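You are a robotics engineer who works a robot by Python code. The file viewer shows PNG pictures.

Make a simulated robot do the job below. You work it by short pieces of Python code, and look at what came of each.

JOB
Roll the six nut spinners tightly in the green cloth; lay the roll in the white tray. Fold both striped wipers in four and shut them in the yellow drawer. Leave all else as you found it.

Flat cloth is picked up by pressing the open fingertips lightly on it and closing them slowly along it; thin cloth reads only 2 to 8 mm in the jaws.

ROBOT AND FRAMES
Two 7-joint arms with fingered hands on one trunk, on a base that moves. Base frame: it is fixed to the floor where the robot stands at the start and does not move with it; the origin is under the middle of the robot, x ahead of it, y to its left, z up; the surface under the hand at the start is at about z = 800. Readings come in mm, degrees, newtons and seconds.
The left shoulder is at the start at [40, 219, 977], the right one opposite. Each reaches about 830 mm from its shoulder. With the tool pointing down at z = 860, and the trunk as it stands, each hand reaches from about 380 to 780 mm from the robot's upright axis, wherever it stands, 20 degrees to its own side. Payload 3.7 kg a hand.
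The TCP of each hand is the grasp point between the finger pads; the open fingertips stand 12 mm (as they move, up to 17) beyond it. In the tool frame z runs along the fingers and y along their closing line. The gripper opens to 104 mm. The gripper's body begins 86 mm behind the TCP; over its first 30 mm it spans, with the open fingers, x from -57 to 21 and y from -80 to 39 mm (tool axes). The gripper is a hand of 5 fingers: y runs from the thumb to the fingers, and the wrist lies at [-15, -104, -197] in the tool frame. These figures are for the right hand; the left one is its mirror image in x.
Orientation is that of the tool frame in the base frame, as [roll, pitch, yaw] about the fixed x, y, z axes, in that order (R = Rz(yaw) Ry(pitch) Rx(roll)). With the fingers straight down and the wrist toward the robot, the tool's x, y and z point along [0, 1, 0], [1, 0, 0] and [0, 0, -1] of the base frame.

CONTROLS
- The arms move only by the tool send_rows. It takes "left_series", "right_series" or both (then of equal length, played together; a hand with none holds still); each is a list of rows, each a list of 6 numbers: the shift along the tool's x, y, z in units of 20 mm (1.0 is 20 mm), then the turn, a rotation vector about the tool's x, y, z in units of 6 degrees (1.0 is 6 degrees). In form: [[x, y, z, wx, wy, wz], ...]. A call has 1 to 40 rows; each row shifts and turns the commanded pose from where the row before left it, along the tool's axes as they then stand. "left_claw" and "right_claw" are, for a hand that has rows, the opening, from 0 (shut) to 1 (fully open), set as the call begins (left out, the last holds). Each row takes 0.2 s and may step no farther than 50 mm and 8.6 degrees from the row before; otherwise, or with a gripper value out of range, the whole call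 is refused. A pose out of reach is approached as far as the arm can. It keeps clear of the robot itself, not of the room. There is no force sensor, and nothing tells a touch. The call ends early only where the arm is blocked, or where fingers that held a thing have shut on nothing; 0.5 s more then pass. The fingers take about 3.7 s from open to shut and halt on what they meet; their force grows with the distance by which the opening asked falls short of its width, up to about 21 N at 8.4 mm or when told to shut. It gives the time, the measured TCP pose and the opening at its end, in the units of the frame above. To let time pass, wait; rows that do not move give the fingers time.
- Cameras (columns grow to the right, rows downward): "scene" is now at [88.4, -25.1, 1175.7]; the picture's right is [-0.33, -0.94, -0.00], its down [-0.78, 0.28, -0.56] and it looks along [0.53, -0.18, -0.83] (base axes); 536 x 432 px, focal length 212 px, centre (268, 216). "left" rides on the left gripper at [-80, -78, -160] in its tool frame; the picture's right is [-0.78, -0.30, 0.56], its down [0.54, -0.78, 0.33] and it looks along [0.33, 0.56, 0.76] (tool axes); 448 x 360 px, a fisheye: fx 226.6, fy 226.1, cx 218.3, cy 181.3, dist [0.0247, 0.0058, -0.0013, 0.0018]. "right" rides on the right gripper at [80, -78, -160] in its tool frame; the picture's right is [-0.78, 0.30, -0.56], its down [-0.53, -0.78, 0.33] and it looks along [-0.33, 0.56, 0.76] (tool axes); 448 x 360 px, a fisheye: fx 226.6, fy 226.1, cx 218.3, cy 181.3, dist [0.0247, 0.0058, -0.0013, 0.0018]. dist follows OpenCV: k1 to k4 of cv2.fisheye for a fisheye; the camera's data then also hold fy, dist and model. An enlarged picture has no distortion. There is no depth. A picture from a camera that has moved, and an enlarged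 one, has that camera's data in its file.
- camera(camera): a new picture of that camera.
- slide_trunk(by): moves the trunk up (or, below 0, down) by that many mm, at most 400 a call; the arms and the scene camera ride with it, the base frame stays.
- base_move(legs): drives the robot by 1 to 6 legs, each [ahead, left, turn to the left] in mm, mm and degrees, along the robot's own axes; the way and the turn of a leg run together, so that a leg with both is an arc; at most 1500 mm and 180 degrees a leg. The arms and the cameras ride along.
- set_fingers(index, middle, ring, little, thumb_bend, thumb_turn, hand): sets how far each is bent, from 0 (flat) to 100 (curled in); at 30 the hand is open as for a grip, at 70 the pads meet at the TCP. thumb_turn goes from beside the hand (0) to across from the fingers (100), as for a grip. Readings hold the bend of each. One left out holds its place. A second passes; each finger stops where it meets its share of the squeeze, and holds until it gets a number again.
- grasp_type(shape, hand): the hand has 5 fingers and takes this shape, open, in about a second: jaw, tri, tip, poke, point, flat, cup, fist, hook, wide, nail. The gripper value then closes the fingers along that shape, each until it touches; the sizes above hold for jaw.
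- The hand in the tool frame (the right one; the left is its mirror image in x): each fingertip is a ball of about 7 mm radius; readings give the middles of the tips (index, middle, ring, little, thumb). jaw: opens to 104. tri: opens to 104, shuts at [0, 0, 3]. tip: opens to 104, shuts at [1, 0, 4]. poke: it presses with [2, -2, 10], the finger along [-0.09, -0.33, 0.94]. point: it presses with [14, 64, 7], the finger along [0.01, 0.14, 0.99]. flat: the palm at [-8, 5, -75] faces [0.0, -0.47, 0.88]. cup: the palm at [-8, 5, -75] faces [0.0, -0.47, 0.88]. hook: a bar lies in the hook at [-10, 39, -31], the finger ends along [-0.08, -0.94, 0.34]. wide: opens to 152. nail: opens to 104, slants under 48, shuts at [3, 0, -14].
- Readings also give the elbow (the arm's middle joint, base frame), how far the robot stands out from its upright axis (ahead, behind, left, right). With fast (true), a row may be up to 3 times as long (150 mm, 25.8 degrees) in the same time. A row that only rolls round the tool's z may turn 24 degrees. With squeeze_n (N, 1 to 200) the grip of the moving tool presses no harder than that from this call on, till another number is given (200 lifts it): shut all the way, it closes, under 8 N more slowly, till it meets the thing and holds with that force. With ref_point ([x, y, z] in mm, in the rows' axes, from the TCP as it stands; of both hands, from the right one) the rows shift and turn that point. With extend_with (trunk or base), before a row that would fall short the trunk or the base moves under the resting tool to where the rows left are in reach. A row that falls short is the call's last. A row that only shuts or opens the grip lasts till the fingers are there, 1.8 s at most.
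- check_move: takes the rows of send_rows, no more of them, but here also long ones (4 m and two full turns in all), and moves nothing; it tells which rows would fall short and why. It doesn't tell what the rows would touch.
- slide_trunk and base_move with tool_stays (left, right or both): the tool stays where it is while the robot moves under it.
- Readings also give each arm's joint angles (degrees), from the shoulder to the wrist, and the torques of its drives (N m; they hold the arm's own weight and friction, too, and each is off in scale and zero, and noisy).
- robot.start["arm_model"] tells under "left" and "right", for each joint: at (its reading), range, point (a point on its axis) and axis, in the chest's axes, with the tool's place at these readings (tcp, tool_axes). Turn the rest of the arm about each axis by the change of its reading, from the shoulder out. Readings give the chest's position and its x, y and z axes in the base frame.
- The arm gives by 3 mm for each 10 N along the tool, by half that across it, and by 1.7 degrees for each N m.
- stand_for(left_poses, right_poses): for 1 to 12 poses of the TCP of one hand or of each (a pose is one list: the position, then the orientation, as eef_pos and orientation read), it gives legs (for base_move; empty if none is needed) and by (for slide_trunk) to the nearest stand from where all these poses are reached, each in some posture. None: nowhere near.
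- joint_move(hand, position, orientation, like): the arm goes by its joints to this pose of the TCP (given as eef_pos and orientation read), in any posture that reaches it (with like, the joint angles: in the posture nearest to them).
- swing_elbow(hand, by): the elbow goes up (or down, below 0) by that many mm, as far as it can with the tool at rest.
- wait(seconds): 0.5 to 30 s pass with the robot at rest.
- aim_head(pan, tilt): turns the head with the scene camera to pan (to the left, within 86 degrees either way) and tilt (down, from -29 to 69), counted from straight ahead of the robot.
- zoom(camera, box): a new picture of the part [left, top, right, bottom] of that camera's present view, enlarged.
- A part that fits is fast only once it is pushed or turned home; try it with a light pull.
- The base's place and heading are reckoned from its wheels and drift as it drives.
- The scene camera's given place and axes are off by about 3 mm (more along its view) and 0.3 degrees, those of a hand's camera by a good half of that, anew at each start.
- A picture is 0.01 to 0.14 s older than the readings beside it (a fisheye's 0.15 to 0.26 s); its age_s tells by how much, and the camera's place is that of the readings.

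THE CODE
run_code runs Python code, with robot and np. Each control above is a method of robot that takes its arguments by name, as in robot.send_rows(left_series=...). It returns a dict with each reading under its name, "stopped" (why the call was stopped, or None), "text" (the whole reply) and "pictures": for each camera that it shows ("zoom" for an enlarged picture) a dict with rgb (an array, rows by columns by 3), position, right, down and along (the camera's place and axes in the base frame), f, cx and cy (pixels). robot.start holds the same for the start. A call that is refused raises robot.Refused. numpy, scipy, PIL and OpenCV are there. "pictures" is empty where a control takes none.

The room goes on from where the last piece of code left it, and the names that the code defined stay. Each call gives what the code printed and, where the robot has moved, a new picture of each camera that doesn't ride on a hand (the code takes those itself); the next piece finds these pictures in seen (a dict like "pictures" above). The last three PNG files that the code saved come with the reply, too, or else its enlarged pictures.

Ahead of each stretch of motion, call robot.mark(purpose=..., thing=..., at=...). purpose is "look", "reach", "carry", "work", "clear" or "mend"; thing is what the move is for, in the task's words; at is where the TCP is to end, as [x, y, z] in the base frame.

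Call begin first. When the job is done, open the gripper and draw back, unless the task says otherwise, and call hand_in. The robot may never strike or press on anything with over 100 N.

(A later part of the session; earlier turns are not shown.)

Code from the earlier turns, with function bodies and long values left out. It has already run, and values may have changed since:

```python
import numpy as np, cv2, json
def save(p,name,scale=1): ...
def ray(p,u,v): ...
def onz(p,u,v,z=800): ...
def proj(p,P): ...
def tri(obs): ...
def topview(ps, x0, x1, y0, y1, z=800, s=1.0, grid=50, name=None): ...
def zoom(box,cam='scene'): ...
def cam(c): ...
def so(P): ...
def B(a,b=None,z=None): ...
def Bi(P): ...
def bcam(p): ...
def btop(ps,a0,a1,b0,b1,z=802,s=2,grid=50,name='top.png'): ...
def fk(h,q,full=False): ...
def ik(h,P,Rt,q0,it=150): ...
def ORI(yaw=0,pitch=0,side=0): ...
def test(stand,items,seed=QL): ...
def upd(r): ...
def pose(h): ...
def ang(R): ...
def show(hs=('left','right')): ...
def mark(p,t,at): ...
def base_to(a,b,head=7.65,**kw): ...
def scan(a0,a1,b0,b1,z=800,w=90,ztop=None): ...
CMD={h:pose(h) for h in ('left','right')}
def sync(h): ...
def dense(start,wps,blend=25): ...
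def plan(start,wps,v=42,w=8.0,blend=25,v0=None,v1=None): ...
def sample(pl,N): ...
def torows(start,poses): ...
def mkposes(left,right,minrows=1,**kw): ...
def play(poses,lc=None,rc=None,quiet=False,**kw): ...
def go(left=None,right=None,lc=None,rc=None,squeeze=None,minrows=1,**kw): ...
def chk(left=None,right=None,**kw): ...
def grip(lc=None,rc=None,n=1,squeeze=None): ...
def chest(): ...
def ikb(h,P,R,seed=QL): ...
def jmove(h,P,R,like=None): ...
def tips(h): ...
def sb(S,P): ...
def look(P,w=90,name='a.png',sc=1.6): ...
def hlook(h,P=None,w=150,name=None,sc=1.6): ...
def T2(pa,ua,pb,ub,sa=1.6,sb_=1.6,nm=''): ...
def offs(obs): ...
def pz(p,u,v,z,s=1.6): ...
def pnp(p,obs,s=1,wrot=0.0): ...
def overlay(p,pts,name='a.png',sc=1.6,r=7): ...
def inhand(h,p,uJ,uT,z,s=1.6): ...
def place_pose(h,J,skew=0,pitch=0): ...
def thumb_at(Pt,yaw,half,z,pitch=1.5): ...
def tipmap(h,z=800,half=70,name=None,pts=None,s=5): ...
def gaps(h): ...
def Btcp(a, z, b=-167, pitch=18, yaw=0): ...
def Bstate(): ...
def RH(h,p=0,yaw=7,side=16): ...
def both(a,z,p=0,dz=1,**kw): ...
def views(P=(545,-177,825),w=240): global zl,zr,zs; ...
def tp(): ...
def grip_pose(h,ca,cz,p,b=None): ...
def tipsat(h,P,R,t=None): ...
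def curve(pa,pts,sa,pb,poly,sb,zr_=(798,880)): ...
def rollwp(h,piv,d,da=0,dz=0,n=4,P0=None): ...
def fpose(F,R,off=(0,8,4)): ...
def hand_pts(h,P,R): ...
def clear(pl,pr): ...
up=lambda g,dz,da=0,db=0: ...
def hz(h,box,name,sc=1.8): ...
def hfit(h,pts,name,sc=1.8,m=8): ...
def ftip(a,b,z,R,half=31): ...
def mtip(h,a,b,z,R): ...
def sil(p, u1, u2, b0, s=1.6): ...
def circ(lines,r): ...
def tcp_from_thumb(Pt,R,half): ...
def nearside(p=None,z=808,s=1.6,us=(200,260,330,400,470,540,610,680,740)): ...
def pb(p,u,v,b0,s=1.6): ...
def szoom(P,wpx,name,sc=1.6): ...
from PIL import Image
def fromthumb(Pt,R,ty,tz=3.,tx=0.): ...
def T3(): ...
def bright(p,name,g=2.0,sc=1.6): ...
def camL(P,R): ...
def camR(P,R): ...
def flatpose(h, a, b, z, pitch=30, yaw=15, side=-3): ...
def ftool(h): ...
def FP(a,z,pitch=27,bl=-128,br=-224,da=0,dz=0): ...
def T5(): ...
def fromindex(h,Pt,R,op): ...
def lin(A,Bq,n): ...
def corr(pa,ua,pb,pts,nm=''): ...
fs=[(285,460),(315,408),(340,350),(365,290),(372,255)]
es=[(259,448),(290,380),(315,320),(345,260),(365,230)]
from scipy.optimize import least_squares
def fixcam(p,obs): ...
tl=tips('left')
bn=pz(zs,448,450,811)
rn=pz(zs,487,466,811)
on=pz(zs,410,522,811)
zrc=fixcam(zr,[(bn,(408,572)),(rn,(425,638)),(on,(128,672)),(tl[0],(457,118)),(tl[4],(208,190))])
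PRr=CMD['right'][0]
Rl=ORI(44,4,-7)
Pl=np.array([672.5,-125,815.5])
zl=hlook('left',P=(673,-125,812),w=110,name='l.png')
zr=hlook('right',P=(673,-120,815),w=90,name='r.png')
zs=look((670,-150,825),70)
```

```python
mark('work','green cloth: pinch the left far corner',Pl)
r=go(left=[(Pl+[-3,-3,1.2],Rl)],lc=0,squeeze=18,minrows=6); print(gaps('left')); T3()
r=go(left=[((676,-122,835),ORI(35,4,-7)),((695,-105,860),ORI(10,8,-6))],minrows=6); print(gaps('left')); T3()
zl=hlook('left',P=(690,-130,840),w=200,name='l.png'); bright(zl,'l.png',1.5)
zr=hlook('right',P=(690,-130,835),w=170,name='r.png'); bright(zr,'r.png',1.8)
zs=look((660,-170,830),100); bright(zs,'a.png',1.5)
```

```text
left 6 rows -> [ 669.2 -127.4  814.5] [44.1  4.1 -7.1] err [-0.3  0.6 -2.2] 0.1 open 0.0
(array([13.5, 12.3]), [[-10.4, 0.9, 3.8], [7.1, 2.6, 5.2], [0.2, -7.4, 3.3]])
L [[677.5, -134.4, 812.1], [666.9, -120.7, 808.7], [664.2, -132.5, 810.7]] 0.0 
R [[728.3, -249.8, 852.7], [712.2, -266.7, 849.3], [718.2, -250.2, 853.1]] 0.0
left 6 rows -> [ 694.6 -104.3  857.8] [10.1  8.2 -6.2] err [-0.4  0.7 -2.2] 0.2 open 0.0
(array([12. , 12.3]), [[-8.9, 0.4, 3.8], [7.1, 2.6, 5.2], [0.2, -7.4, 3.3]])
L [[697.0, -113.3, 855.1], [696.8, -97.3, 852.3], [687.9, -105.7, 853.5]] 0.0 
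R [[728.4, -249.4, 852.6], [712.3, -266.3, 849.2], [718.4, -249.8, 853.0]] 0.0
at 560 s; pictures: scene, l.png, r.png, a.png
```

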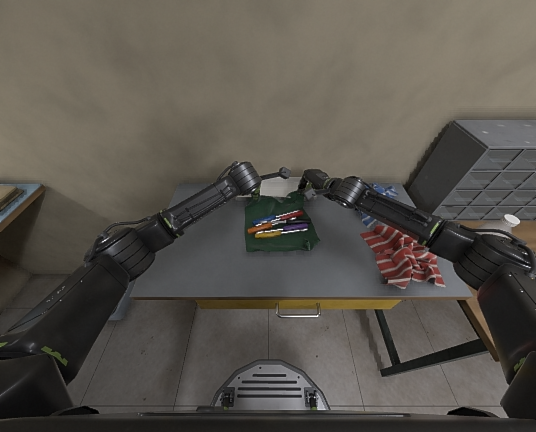

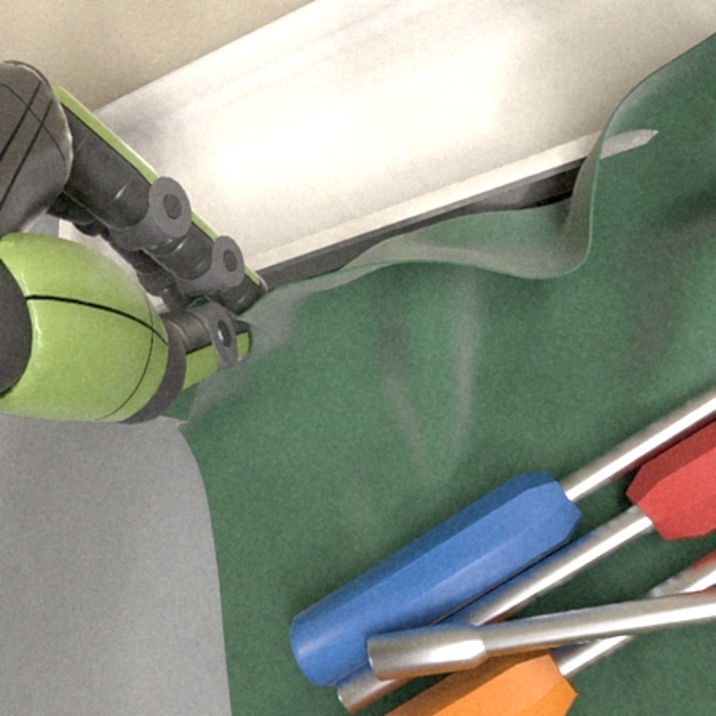

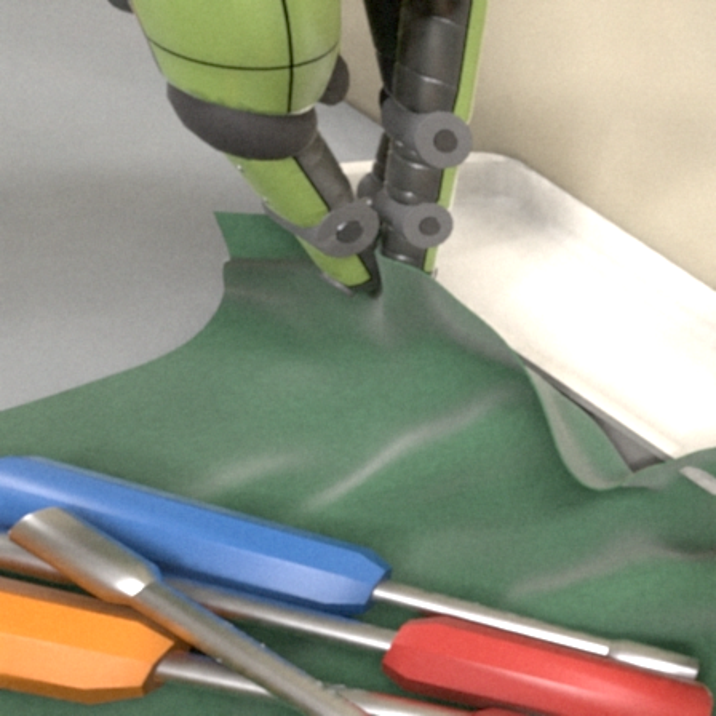

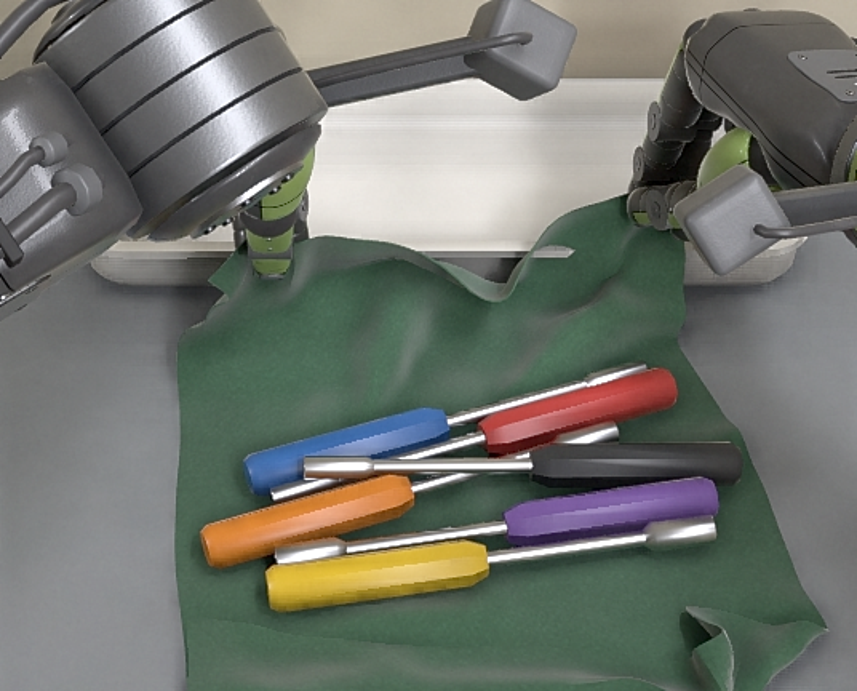

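```python
Rl=ORI(-10,15,-4); Rr=ORI(13,22,8)
L1=(np.array([745,-97,868.]),Rl); R1=(np.array([742,-270,867.]),Rr)
print(clear(L1,R1))
mark('work','green cloth: draw it to the tray wall',(770,-97,885))
r=go(left=[((715,-98,868),ORI(0,12,-5)),L1,((765,-97,878),Rl)],right=[((720,-268,862),Rr),R1,((760,-272,876),Rr)],minrows=10); print(gaps('left'),gaps('right'))
zl=hlook('left',P=(700,-175,825),w=260,name='l.png'); bright(zl,'l.png',1.5)
zr=hlook('right',P=(700,-175,825),w=260,name='r.png'); bright(zr,'r.png',1.8)
zs=look((660,-180,830),110); bright(zs,'a.png',1.5)
```

```text
49.66303471480188
left 10 rows -> [764.4 -96.6 876.5] [-9.8 15.2 -4. ] err [-0.6  0.4 -1.5] 0.3 open 0.0
right 10 rows -> [ 763.1 -271.6  877.4] [12.8 21.7  7.8] err [3.1 0.4 1.4] 0.5 open 0.0
(array([11.3, 11.7]), [[-8.4, -0.2, 3.2], [7.1, 2.6, 5.2], [0.5, -7.1, 4.6]]) (array([10.8, 19.3]), [[1.2, 8.9, 5.0], [-10.2, -10.3, -2.6], [5.7, 0.2, 0.5]])
at 562 s; pictures: scene, l.png, r.png, a.png
```

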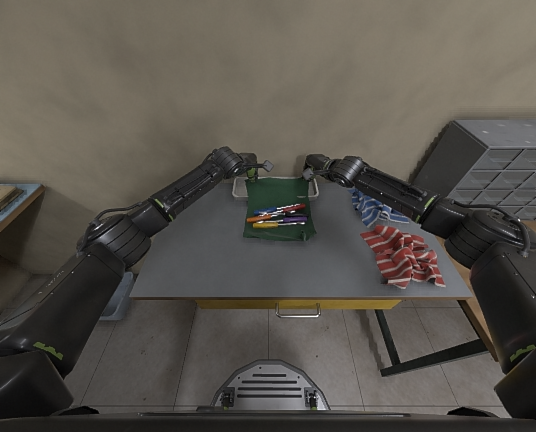

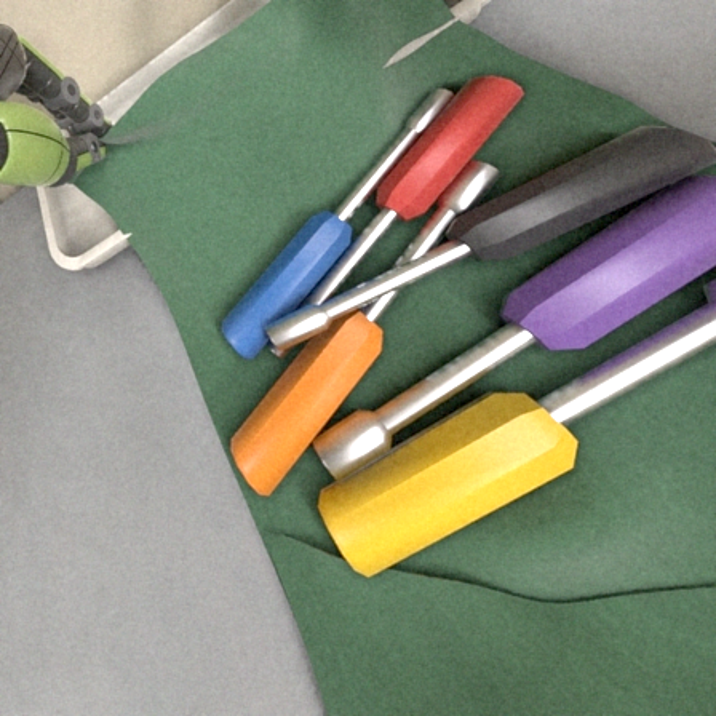

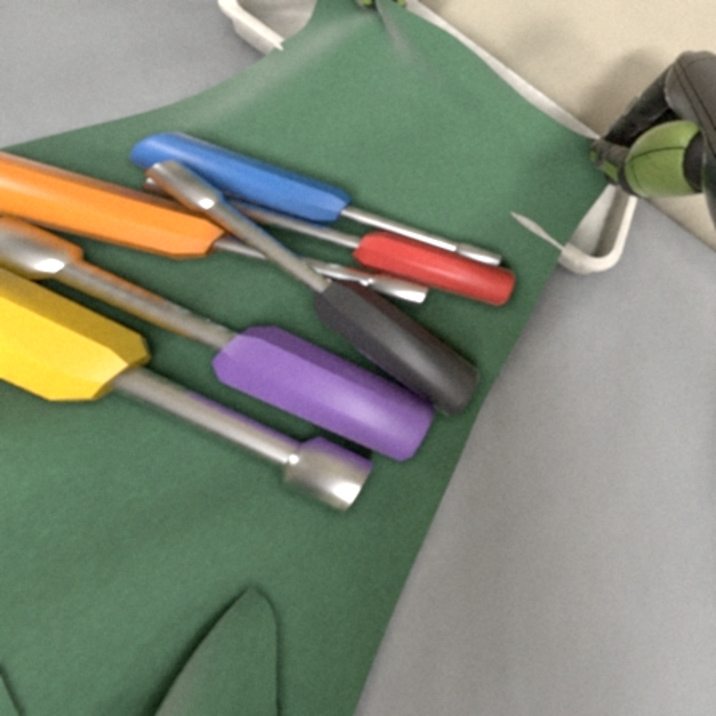

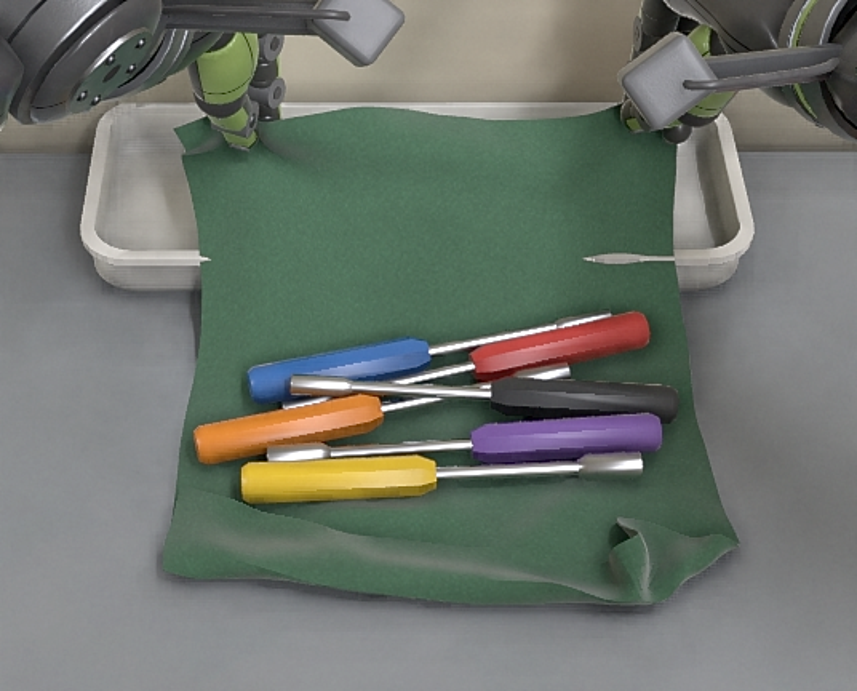

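```python
for nm,uv,z in [('blue L',(249,386),812),('blue neck',(428,351),814),('bsock',(608,318),815),('red end',(648,329),815),('black end',(677,403),811),('black sock',(291,385),824),('orange L',(196,443),811),('yellow L',(242,482),811),('ysock',(642,463),808),('purple end',(660,432),811),('fold L',(165,572),804),('fold M',(450,597),804),('fold R',(655,603),804),('hem L',(185,488),804),('hem M',(450,545),804),('R corner',(738,543),804),('Ledge',(185,420),802),('Redge',(692,400),802)]: print(nm,pz(zs,*uv,z).round())
```

```text
blue L [657. -99. 812.]
blue neck [ 677. -180.  814.]
bsock [ 697. -263.  815.]
red end [ 690. -281.  815.]
black end [ 648. -289.  811.]
black sock [ 647. -119.  824.]
orange L [624. -78. 811.]
yellow L [602. -99. 811.]
ysock [ 615. -271.  808.]
purple end [ 631. -280.  811.]
fold L [560. -68. 804.]
fold M [ 548. -185.  804.]
fold R [ 545. -268.  804.]
hem L [605. -74. 804.]
hem M [ 574. -186.  804.]
R corner [ 575. -307.  804.]
Ledge [646. -71. 802.]
Redge [ 657. -299.  802.]
at 562 s; pictures: none, as the robot has not moved
```

```python
Rl=ORI(-10,17,-3); Rr=ORI(13,20,5)
Lw=[((725,-97,902),Rl),((675,-97,912),Rl),((620,-98,890),Rl),((582,-99,848),Rl),((573,-99,826),Rl)]
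Rw=[((725,-271,892),Rr),((685,-270,895),Rr),((635,-269,880),Rr),((598,-268,846),Rr),((588,-267,824),Rr)]
print([round(clear((np.array(a[0],float),Rl),(np.array(b[0],float),Rr))) for a,b in zip(Lw,Rw)])
Rl=ORI(-13,17,-6); Rr=ORI(15,20,8)
print([round(clear((np.array(a[0],float),Rl),(np.array(b[0],float),Rr))) for a,b in zip(Lw,Rw)])
```

```text
[38, 38, 34, 32, 31]
[67, 67, 64, 61, 60]
at 562 s; pictures: none, as the robot has not moved
```

```python
Rl=ORI(-10,17,-3); Rr=ORI(13,20,5)
mark('work','green cloth: fold the far flap over the nut spinners',(573,-99,826))
r=go(left=[(w[0],Rl) for w in Lw],right=[(w[0],Rr) for w in Rw],minrows=16); print(gaps('left'),gaps('right')); T3()
zl=hlook('left',P=(630,-165,815),w=220,name='l.png'); bright(zl,'l.png',1.5)
zr=hlook('right',P=(630,-200,815),w=220,name='r.png'); bright(zr,'r.png',1.8)
zs=look((630,-180,820),100); bright(zs,'a.png',1.5)
```

```text
left 16 rows -> [572.6 -99.2 823.5] [-9.7 17.  -3.1] err [-0.4 -0.2 -2.5] 0.3 open 0.0
right 16 rows -> [ 590.3 -265.4  825.6] [12.9 19.7  4.9] err [2.3 1.6 1.6] 0.3 open 0.0
(array([11.3, 11.7]), [[-8.4, -0.2, 3.2], [7.1, 2.6, 5.2], [0.5, -7.1, 4.6]]) (array([10.8, 19.3]), [[1.2, 8.9, 5.0], [-10.2, -10.3, -2.6], [5.7, 0.2, 0.5]])
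L [[571.7, -107.7, 820.8], [577.8, -93.2, 818.9], [567.3, -98.0, 817.0]] 0.0 
R [[599.7, -261.6, 824.0], [582.6, -277.9, 823.7], [589.2, -259.8, 825.7]] 0.0
at 567 s; pictures: scene, l.png, r.png, a.png
```

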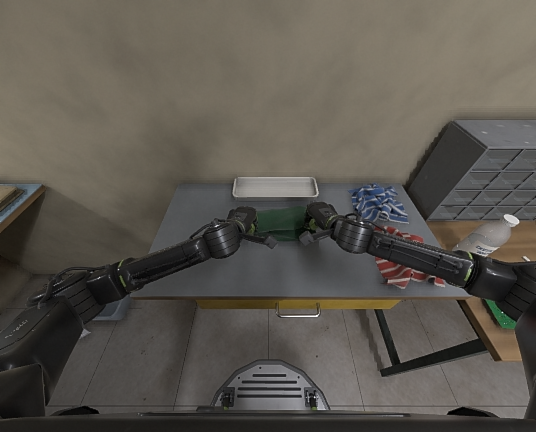

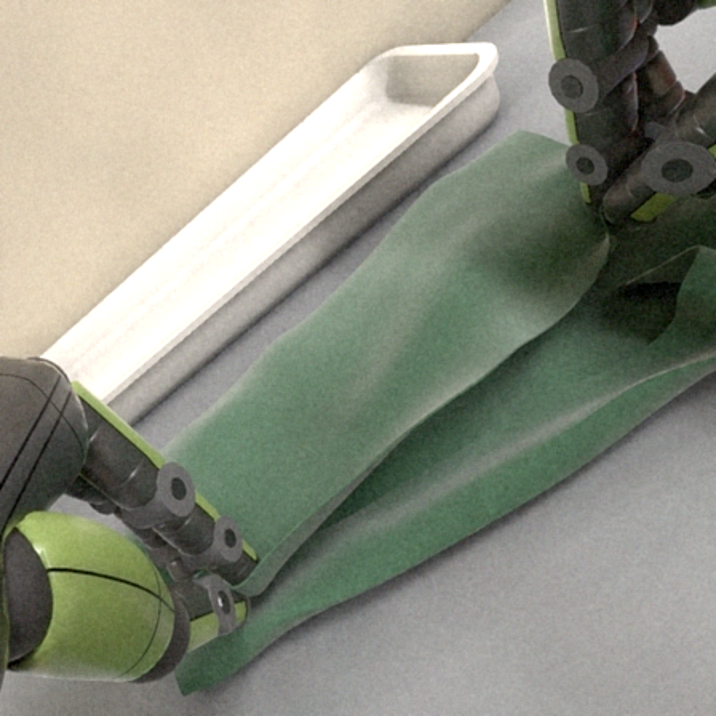

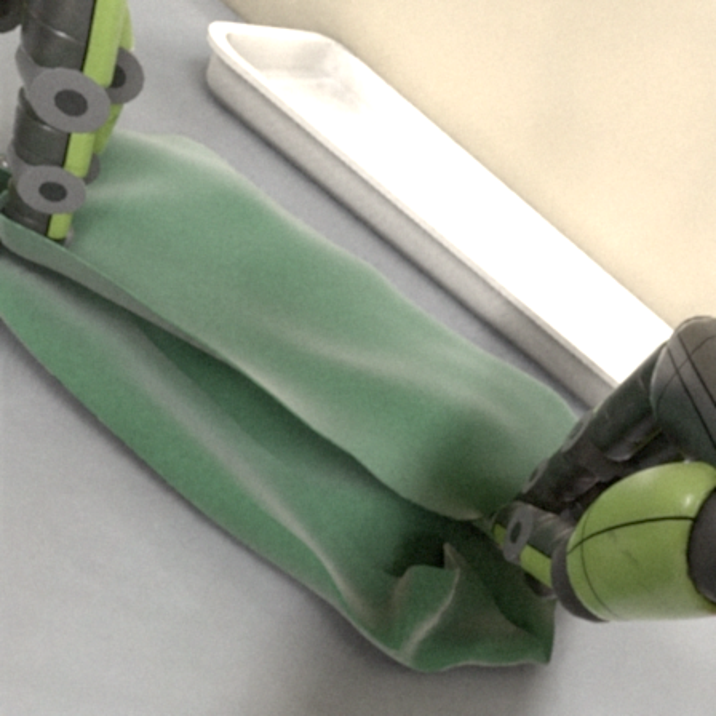

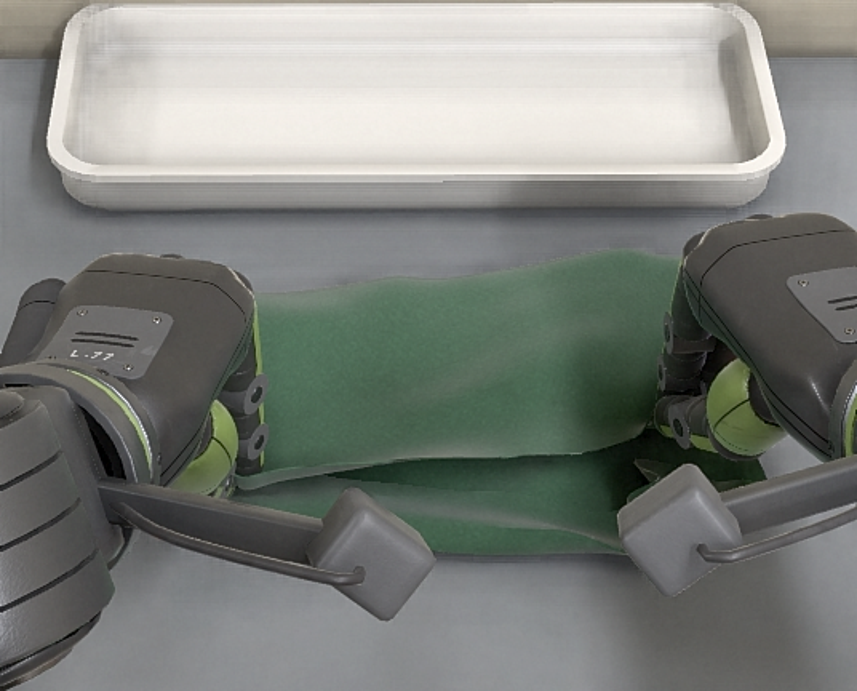

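```python
mark('work','green cloth: tuck the flap against the nut spinners',(612,-101,818))
r=go(left=[((598,-101,823),Rl),((610,-101,819),Rl)],right=[((600,-265,817),Rr),((610,-264,815),Rr)],minrows=6); print(gaps('left'),gaps('right')); T3()
zl=hlook('left',P=(650,-165,815),w=220,name='l.png'); bright(zl,'l.png',1.5)
zr=hlook('right',P=(650,-200,815),w=220,name='r.png'); bright(zr,'r.png',1.8)
zs=look((640,-180,820),100); bright(zs,'a.png',1.5)
```

```text
left 6 rows -> [ 609.3 -100.6  817.7] [-9.8 17.  -3. ] err [-0.7  0.4 -1.3] 0.2 open 0.0
right 6 rows -> [ 612.7 -262.4  820.1] [12.9 19.9  4.9] err [2.7 1.6 5.1] 0.2 open 0.0
(array([11.3, 11.7]), [[-8.4, -0.2, 3.2], [7.1, 2.6, 5.2], [0.5, -7.1, 4.6]]) (array([10.8, 19.3]), [[1.2, 8.9, 5.0], [-10.2, -10.3, -2.6], [5.7, 0.2, 0.5]])
L [[608.5, -109.1, 815.0], [614.5, -94.6, 813.1], [604.0, -99.4, 811.2]] 0.0 
R [[622.1, -258.6, 818.5], [605.0, -274.8, 818.2], [611.6, -256.8, 820.2]] 0.0
at 569 s; pictures: scene, l.png, r.png, a.png
```

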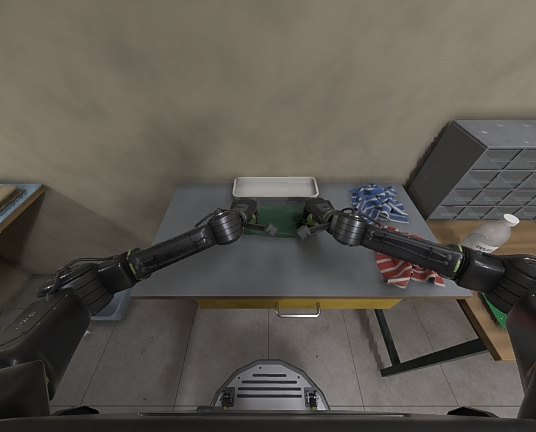

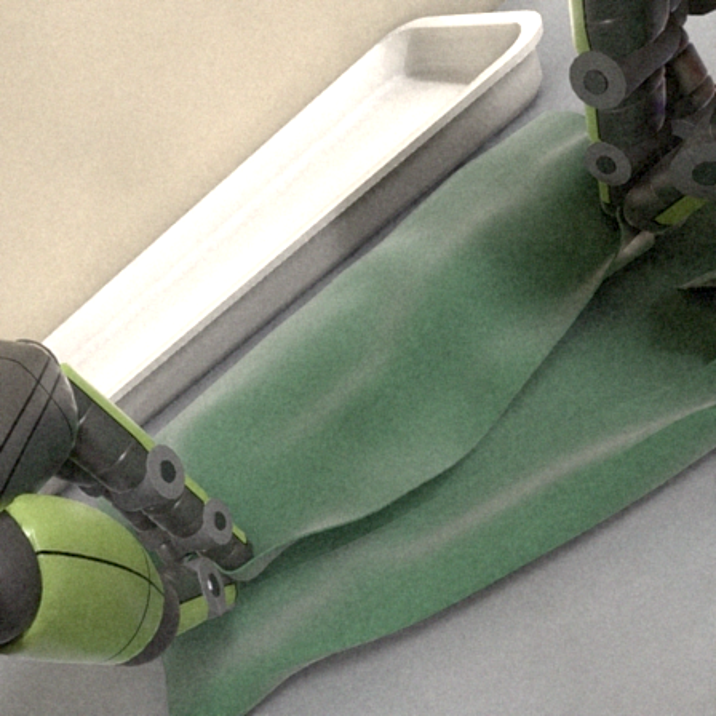

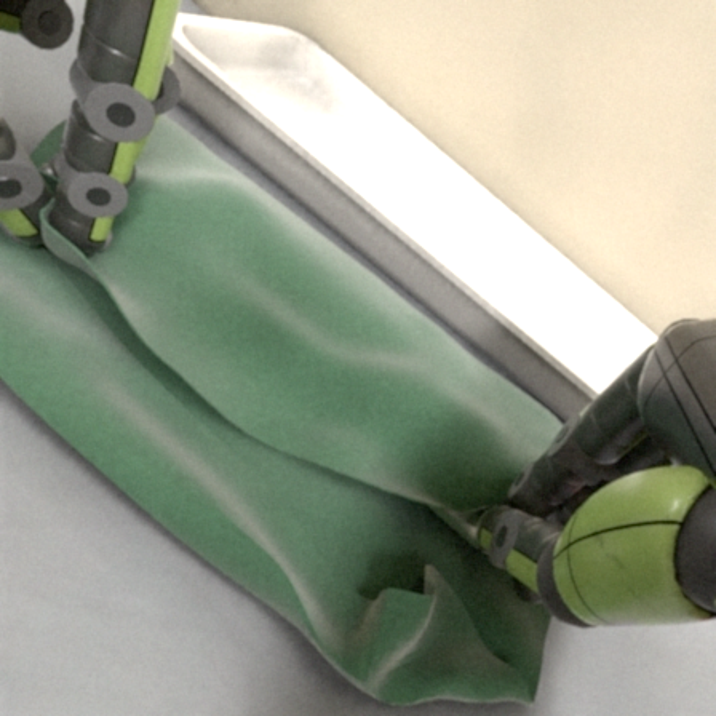

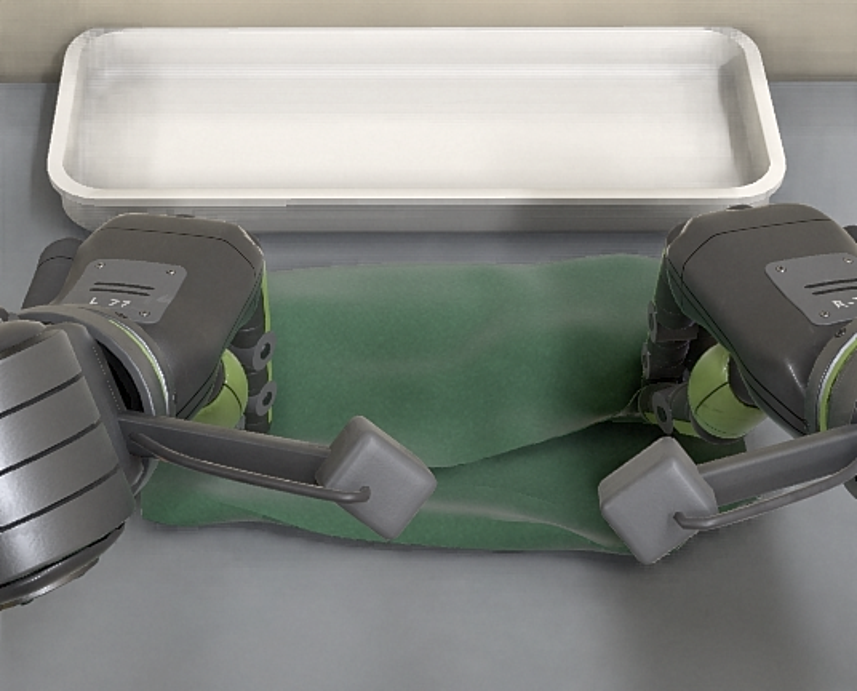

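```python
Rr=ORI(13,12,4)
r=go(right=[((606,-262,824),Rr),((588,-258,822),Rr),((586,-257,812.5),Rr)],minrows=5); T3()
zl=hlook('left',P=(600,-240,815),w=130,name='l.png'); bright(zl,'l.png',1.5)
zr=hlook('right',P=(610,-235,815),w=160,name='r.png'); bright(zr,'r.png',1.8)
```

```text
right 5 rows -> [ 587.9 -255.2  814.3] [12.9 11.8  3.9] err [1.9 1.8 1.8] 0.3 open 0.0
L [[608.5, -109.6, 814.0], [614.6, -95.0, 812.1], [604.1, -99.8, 810.2]] 0.0 
R [[597.0, -251.6, 811.3], [580.0, -267.7, 814.1], [587.6, -250.3, 814.3]] 0.0
at 571 s; pictures: scene, l.png, r.png
```

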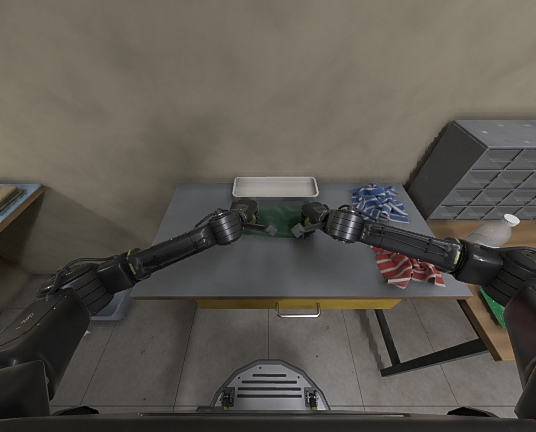

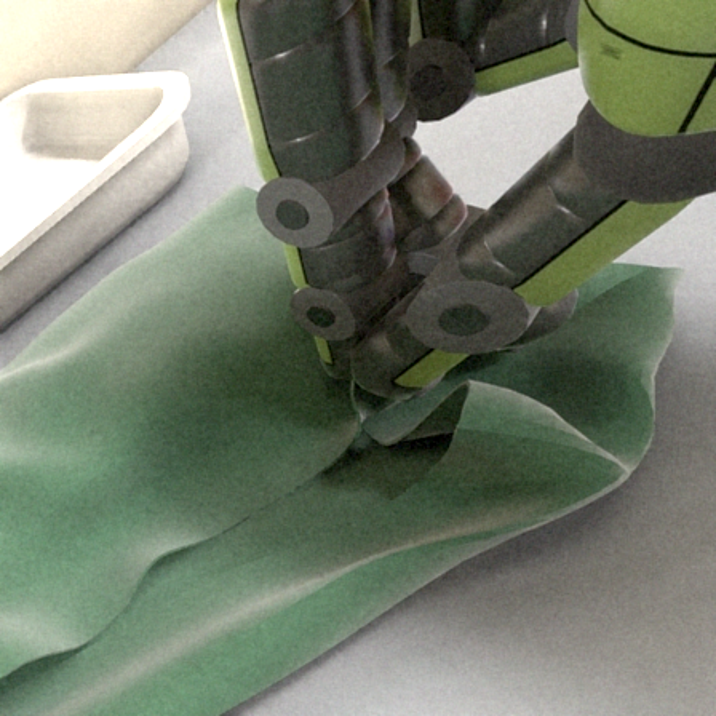

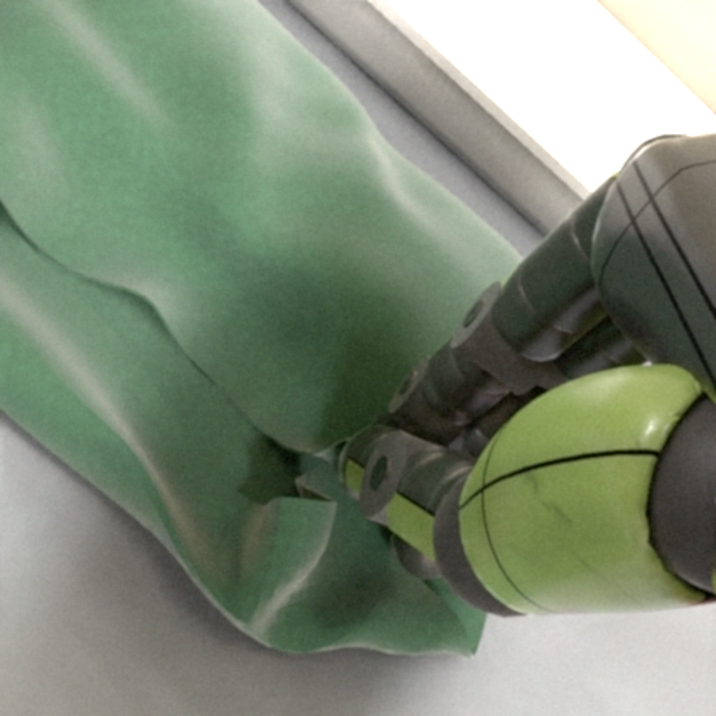

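```python
mark('work','green cloth: slide the parcel to the tray wall',(632,-101,817))
r=go(right=[((594,-258,813.5),Rr),((610,-260,813.5),Rr)],minrows=4); T3()
r=go(left=[((612,-101,817),Rl),((630,-100,817),Rl)],right=[((612,-260,810.5),Rr),((629,-260,810.5),Rr)],minrows=5); T3()
zl=hlook('left',P=(660,-175,815),w=220,name='l.png'); bright(zl,'l.png',1.5)
zr=hlook('right',P=(660,-190,815),w=220,name='r.png'); bright(zr,'r.png',1.8)
zs=look((650,-180,820),100); bright(zs,'a.png',1.5)
```

```text
right 4 rows -> [ 612.6 -259.2  815.7] [12.9 11.8  3.8] err [2.6 0.8 2.2] 0.4 open 0.0
L [[608.4, -109.5, 814.3], [614.5, -95.0, 812.4], [604.0, -99.8, 810.5]] 0.0 
R [[621.7, -255.5, 812.7], [604.6, -271.6, 815.5], [612.3, -254.3, 815.7]] 0.0
left 5 rows -> [630.  -99.5 815.4] [-9.9 17.  -3. ] err [-0.   0.5 -1.6] 0.1 open 0.0
right 5 rows -> [ 631.4 -259.3  811.7] [12.9 11.8  3.9] err [2.4 0.7 1.2] 0.3 open 0.0
L [[629.1, -108.1, 812.7], [635.2, -93.5, 810.8], [624.6, -98.4, 808.9]] 0.0 
R [[640.5, -255.6, 808.7], [623.5, -271.7, 811.5], [631.1, -254.4, 811.7]] 0.0
at 573 s; pictures: scene, l.png, r.png, a.png
```

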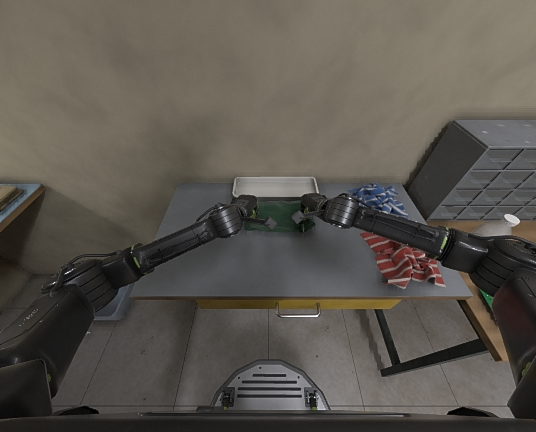

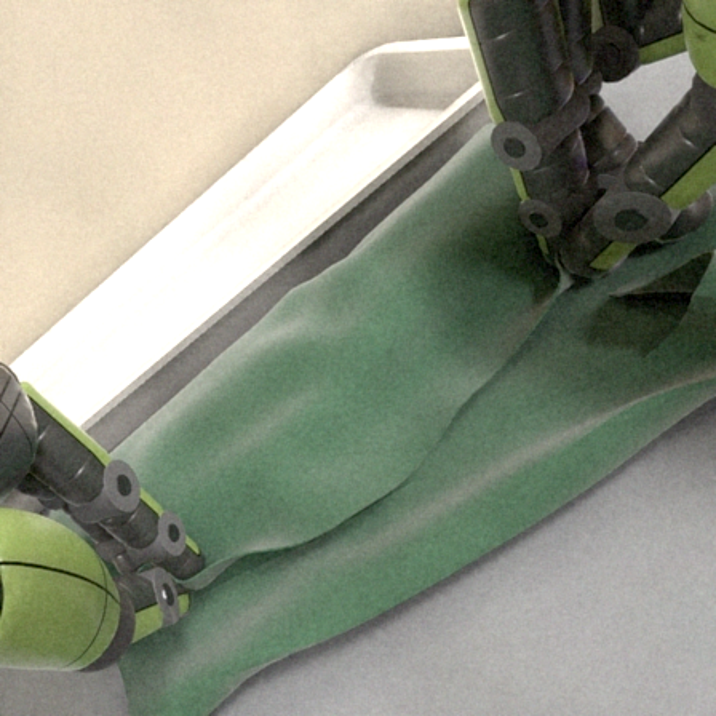

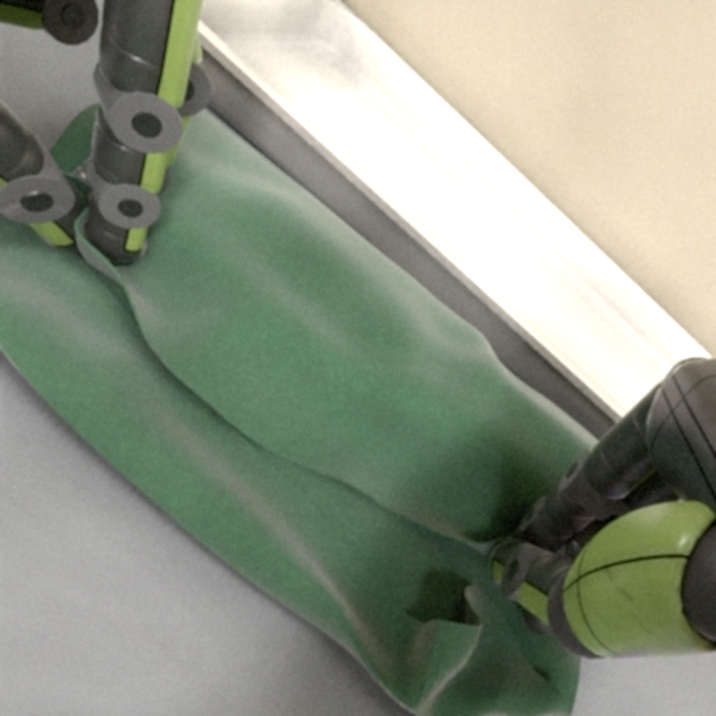

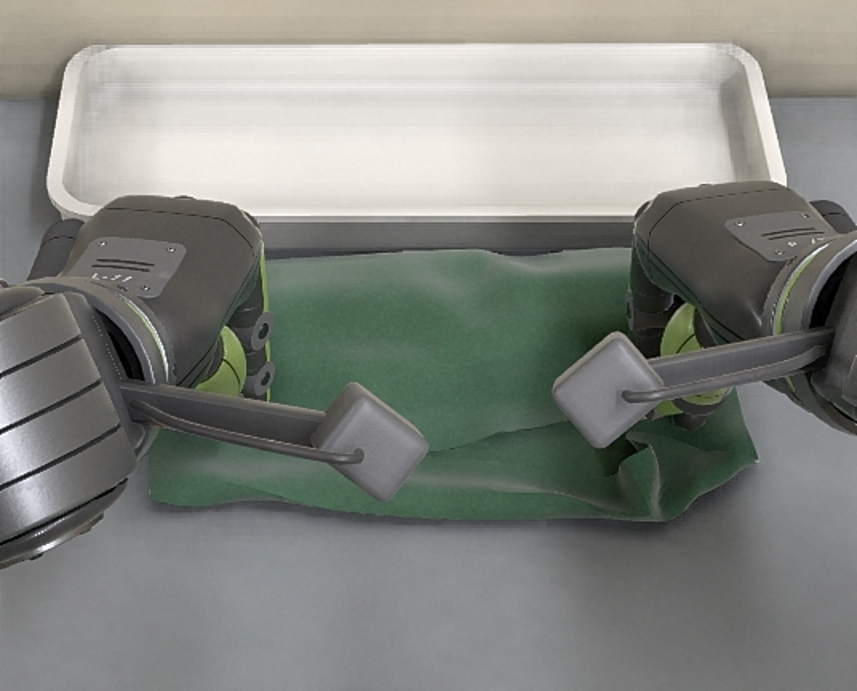

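```python
r=go(left=[((641,-100,817.5),Rl)],right=[((639,-260,811),Rr)],minrows=3); T3()
mark('clear','green cloth: let the flap go',(600,-110,860))
r=go(left=[((634,-100,823),ORI(-10,8,-3))],right=[((632,-260,818),ORI(13,6,4))],lc=22,rc=22,minrows=6); T3()
r=go(left=[((628,-100,850),ORI(-10,5,-3)),((590,-92,868),ORI(-12,5,-6))],right=[((626,-260,848),ORI(13,5,4)),((588,-268,868),ORI(13,5,6))],minrows=6); T3()
zl=hlook('left',P=(640,-175,815),w=230,name='l.png'); bright(zl,'l.png',1.5)
zr=hlook('right',P=(640,-190,815),w=230,name='r.png'); bright(zr,'r.png',1.8)
zs=look((650,-180,820),100); bright(zs,'a.png',1.5)
```

```text
left 3 rows -> [ 641.1 -100.   815.6] [-9.9 17.  -3. ] err [ 0.1 -0.  -1.9] 0.1 open 0.0
right 3 rows -> [ 641.1 -259.   812.3] [12.9 11.8  3.8] err [2.1 1.  1.3] 0.4 open 0.0
L [[640.2, -108.6, 812.9], [646.3, -94.0, 811.0], [635.8, -98.8, 809.1]] 0.0 
R [[650.3, -255.3, 809.3], [633.2, -271.4, 812.1], [640.9, -254.1, 812.3]] 0.0
left 6 rows -> [ 634.  -100.5  821.3] [-9.9  8.2 -3.1] err [-0.  -0.5 -1.7] 0.2 open 23.8
right 6 rows -> [ 635.4 -259.   818.6] [12.8  5.9  3.9] err [3.4 1.  0.6] 0.2 open 19.1
L [[652.9, -113.3, 821.2], [653.7, -95.3, 818.5], [615.6, -97.9, 815.5]] 23.8 
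R [[647.6, -247.1, 817.8], [649.2, -265.8, 818.1], [633.4, -258.1, 818.9]] 19.1
left 6 rows -> [589.5 -91.4 866.1] [-11.7   5.   -5.8] err [-0.5  0.6 -1.9] 0.3 open 23.4
right 6 rows -> [ 590.5 -266.9  869. ] [12.9  4.9  5.7] err [2.5 1.1 1. ] 0.3 open 22.2
L [[605.5, -102.8, 864.7], [609.2, -87.1, 861.9], [570.9, -88.2, 861.4]] 23.4 
R [[606.5, -254.1, 867.2], [610.2, -269.5, 865.4], [572.3, -270.6, 865.2]] 22.2
at 578 s; pictures: scene, l.png, r.png, a.png
```

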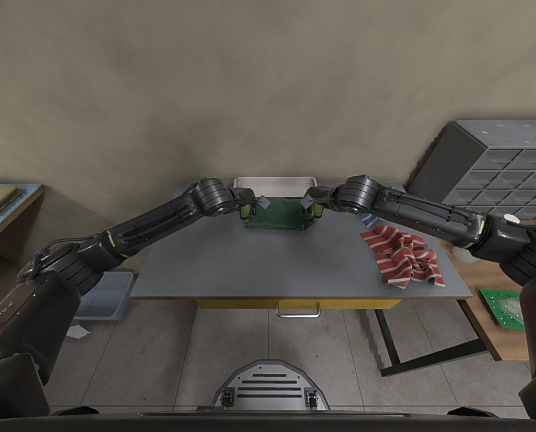

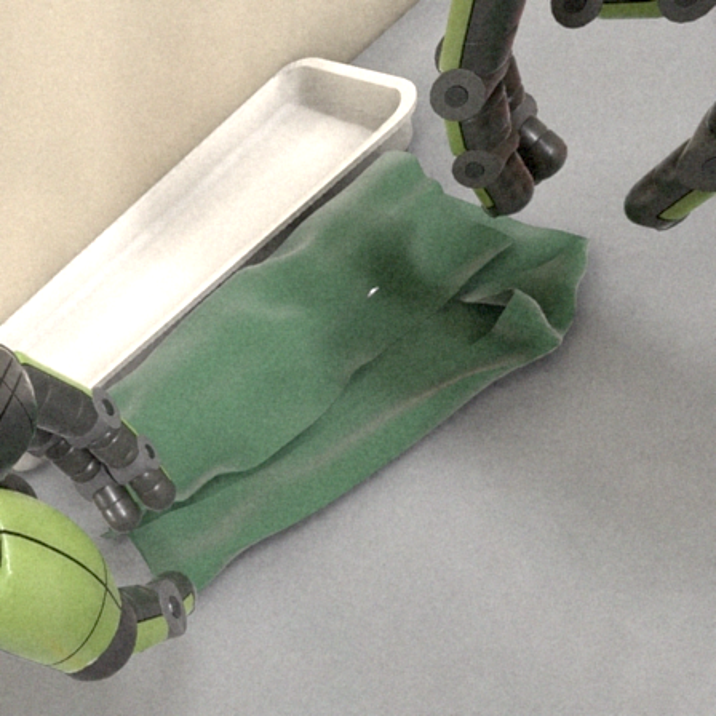

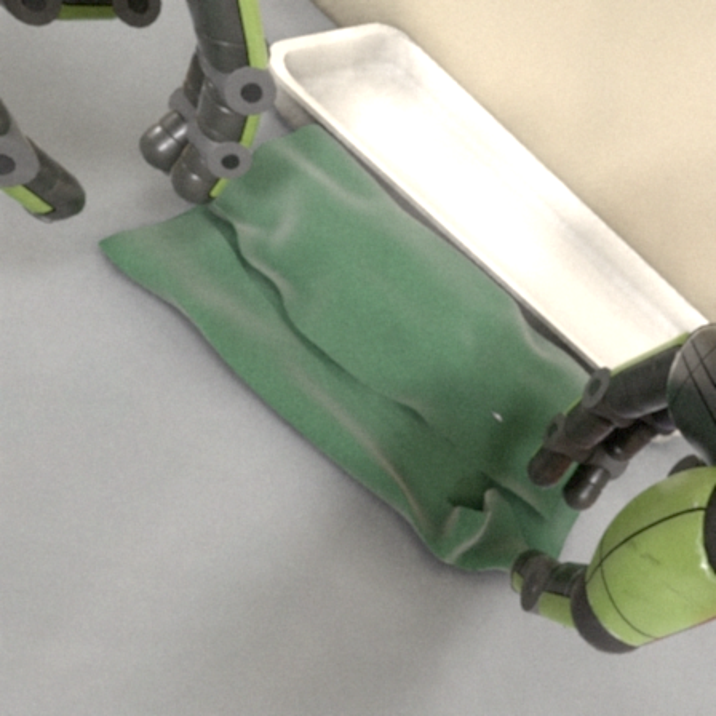

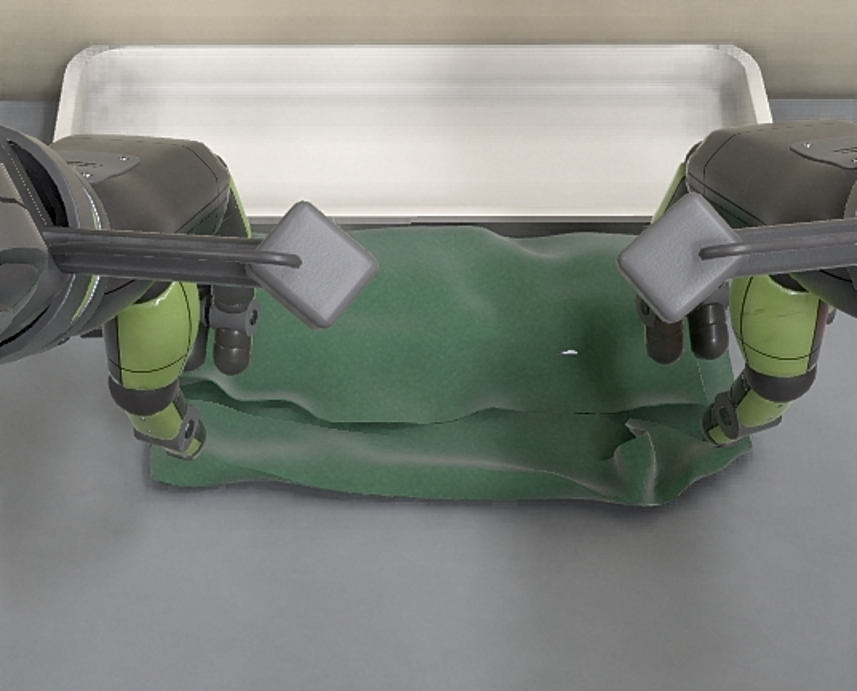

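```python
btop(zs,560,760,-340,-30,z=806,s=3,grid=20,name='a.png')
im=np.array(Image.open('a.png')).astype(float); Image.fromarray(np.clip(im*1.6,0,255).astype('uint8')).save('a.png')
zl2=hlook('left',P=(615,-130,808),w=110,name='l.png'); bright(zl2,'l.png',1.5)
zr2=hlook('right',P=(610,-235,808),w=110,name='r.png'); bright(zr2,'r.png',1.9)
T2(zl,(373,292),zs,(569,352),nm='socket spot')
```

```text
socket spot [ 654.1 -235.5  815.4] [1.1 1.1]
at 578 s; pictures: a.png, l.png, r.png
```

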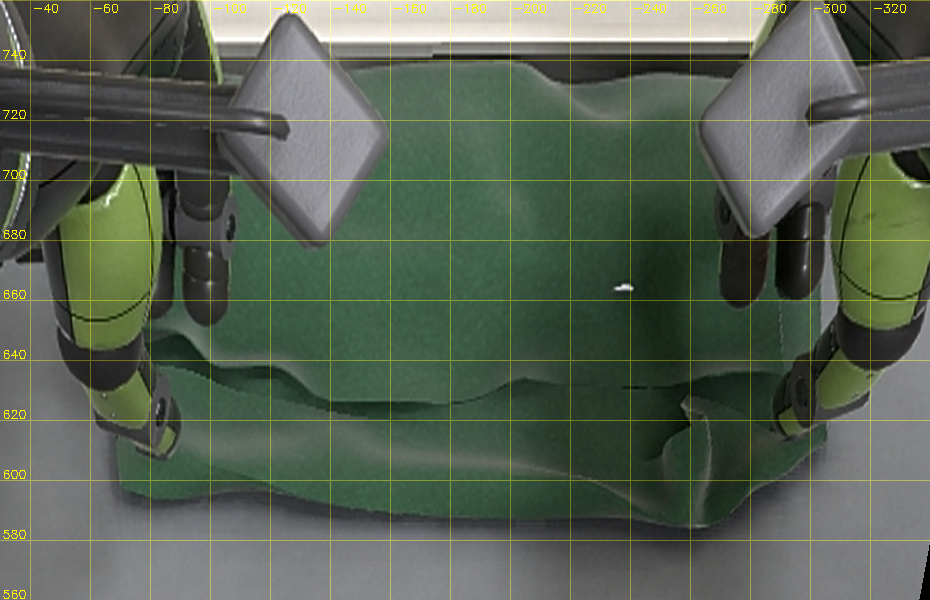

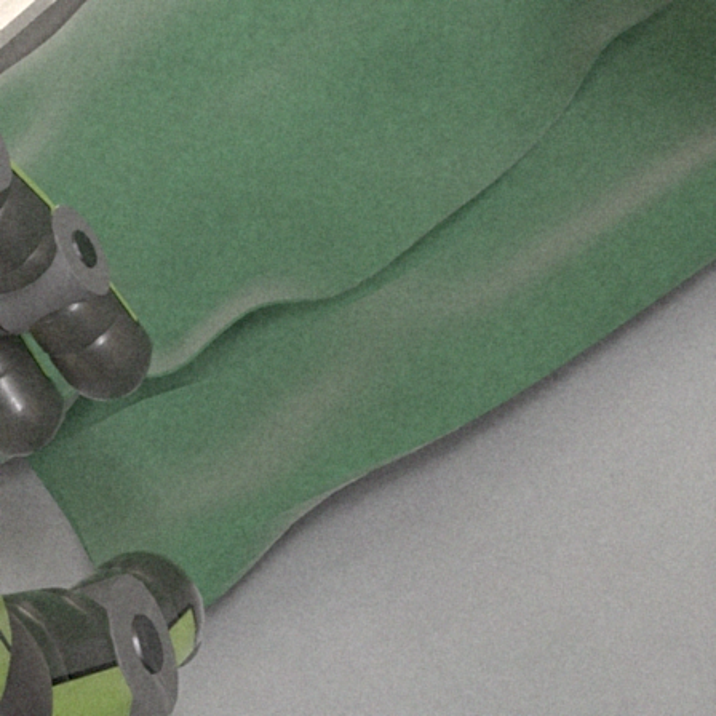

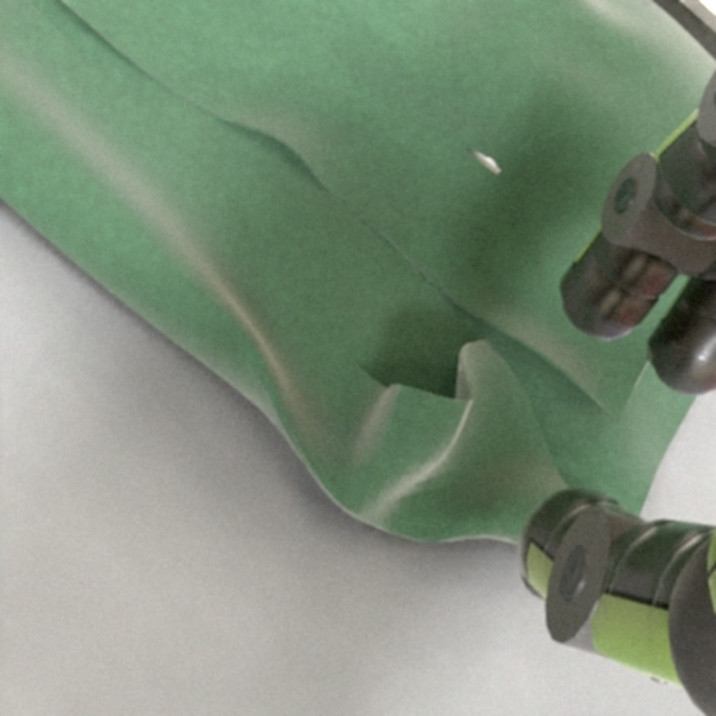

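```python
for yl,sl,yr,sr in [(-13,0,13,0),(-22,-4,22,4),(-25,-5,25,5),(-20,-8,20,8),(-28,-3,28,3)]:
    print(yl,sl,round(clear((np.array([589,-115,812.]),ORI(yl,0,sl)),(np.array([585,-243,810.]),ORI(yr,0,sr)))))
for y,s in [(-15,-12),(-20,-8),(-10,-14),(-13,-10)]:
    print(y,s,[round(clear((np.array([705,-116,855.]),ORI(y,p,s)),(np.array([705,-242,855.]),ORI(-y,p,-s)))) for p in (0,20,40)])
```

```text
-13 0 -46
-22 -4 5
-25 -5 21
-20 -8 20
-28 -3 21
-15 -12 [25, 54, 74]
-20 -8 [18, 55, 72]
-10 -14 [22, 42, 55]
-13 -10 [8, 32, 49]
at 578 s; pictures: none, as the robot has not moved
```

```python
Rl=ORI(-24,3,-4); Rr=ORI(24,3,4)
Pl=np.array([588,-115,814.]); Pr=np.array([581,-241,810.5])
print(clear((Pl,Rl),(Pr,Rr)))
mark('reach','green cloth: near edge',Pl)
r=go(left=[(Pl+[0,0,25],Rl),(Pl,Rl)],right=[(Pr+[-2,0,28],Rr),(Pr,Rr)],lc=27,rc=27,minrows=7); T3()
zl=hlook('left',P=(592,-120,808),w=110,name='l.png'); bright(zl,'l.png',1.5)
zr=hlook('right',P=(588,-238,808),w=110,name='r.png'); bright(zr,'r.png',1.9)
zs=look((620,-180,815),100); bright(zs,'a.png',1.5)
```

```text
17.407954083608047
left 7 rows -> [ 587.7 -115.3  812.3] [-23.7   3.2  -4.1] err [-0.3 -0.3 -1.7] 0.4 open 28.1
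right 7 rows -> [ 582.8 -239.9  812. ] [23.9  2.6  3.9] err [1.8 1.1 1.5] 0.4 open 26.1
L [[604.5, -131.7, 810.1], [611.1, -115.7, 809.0], [568.4, -107.5, 808.9]] 28.1 
R [[597.2, -223.0, 809.2], [604.4, -239.2, 808.3], [562.8, -248.3, 807.9]] 26.1
at 580 s; pictures: scene, l.png, r.png, a.png
```

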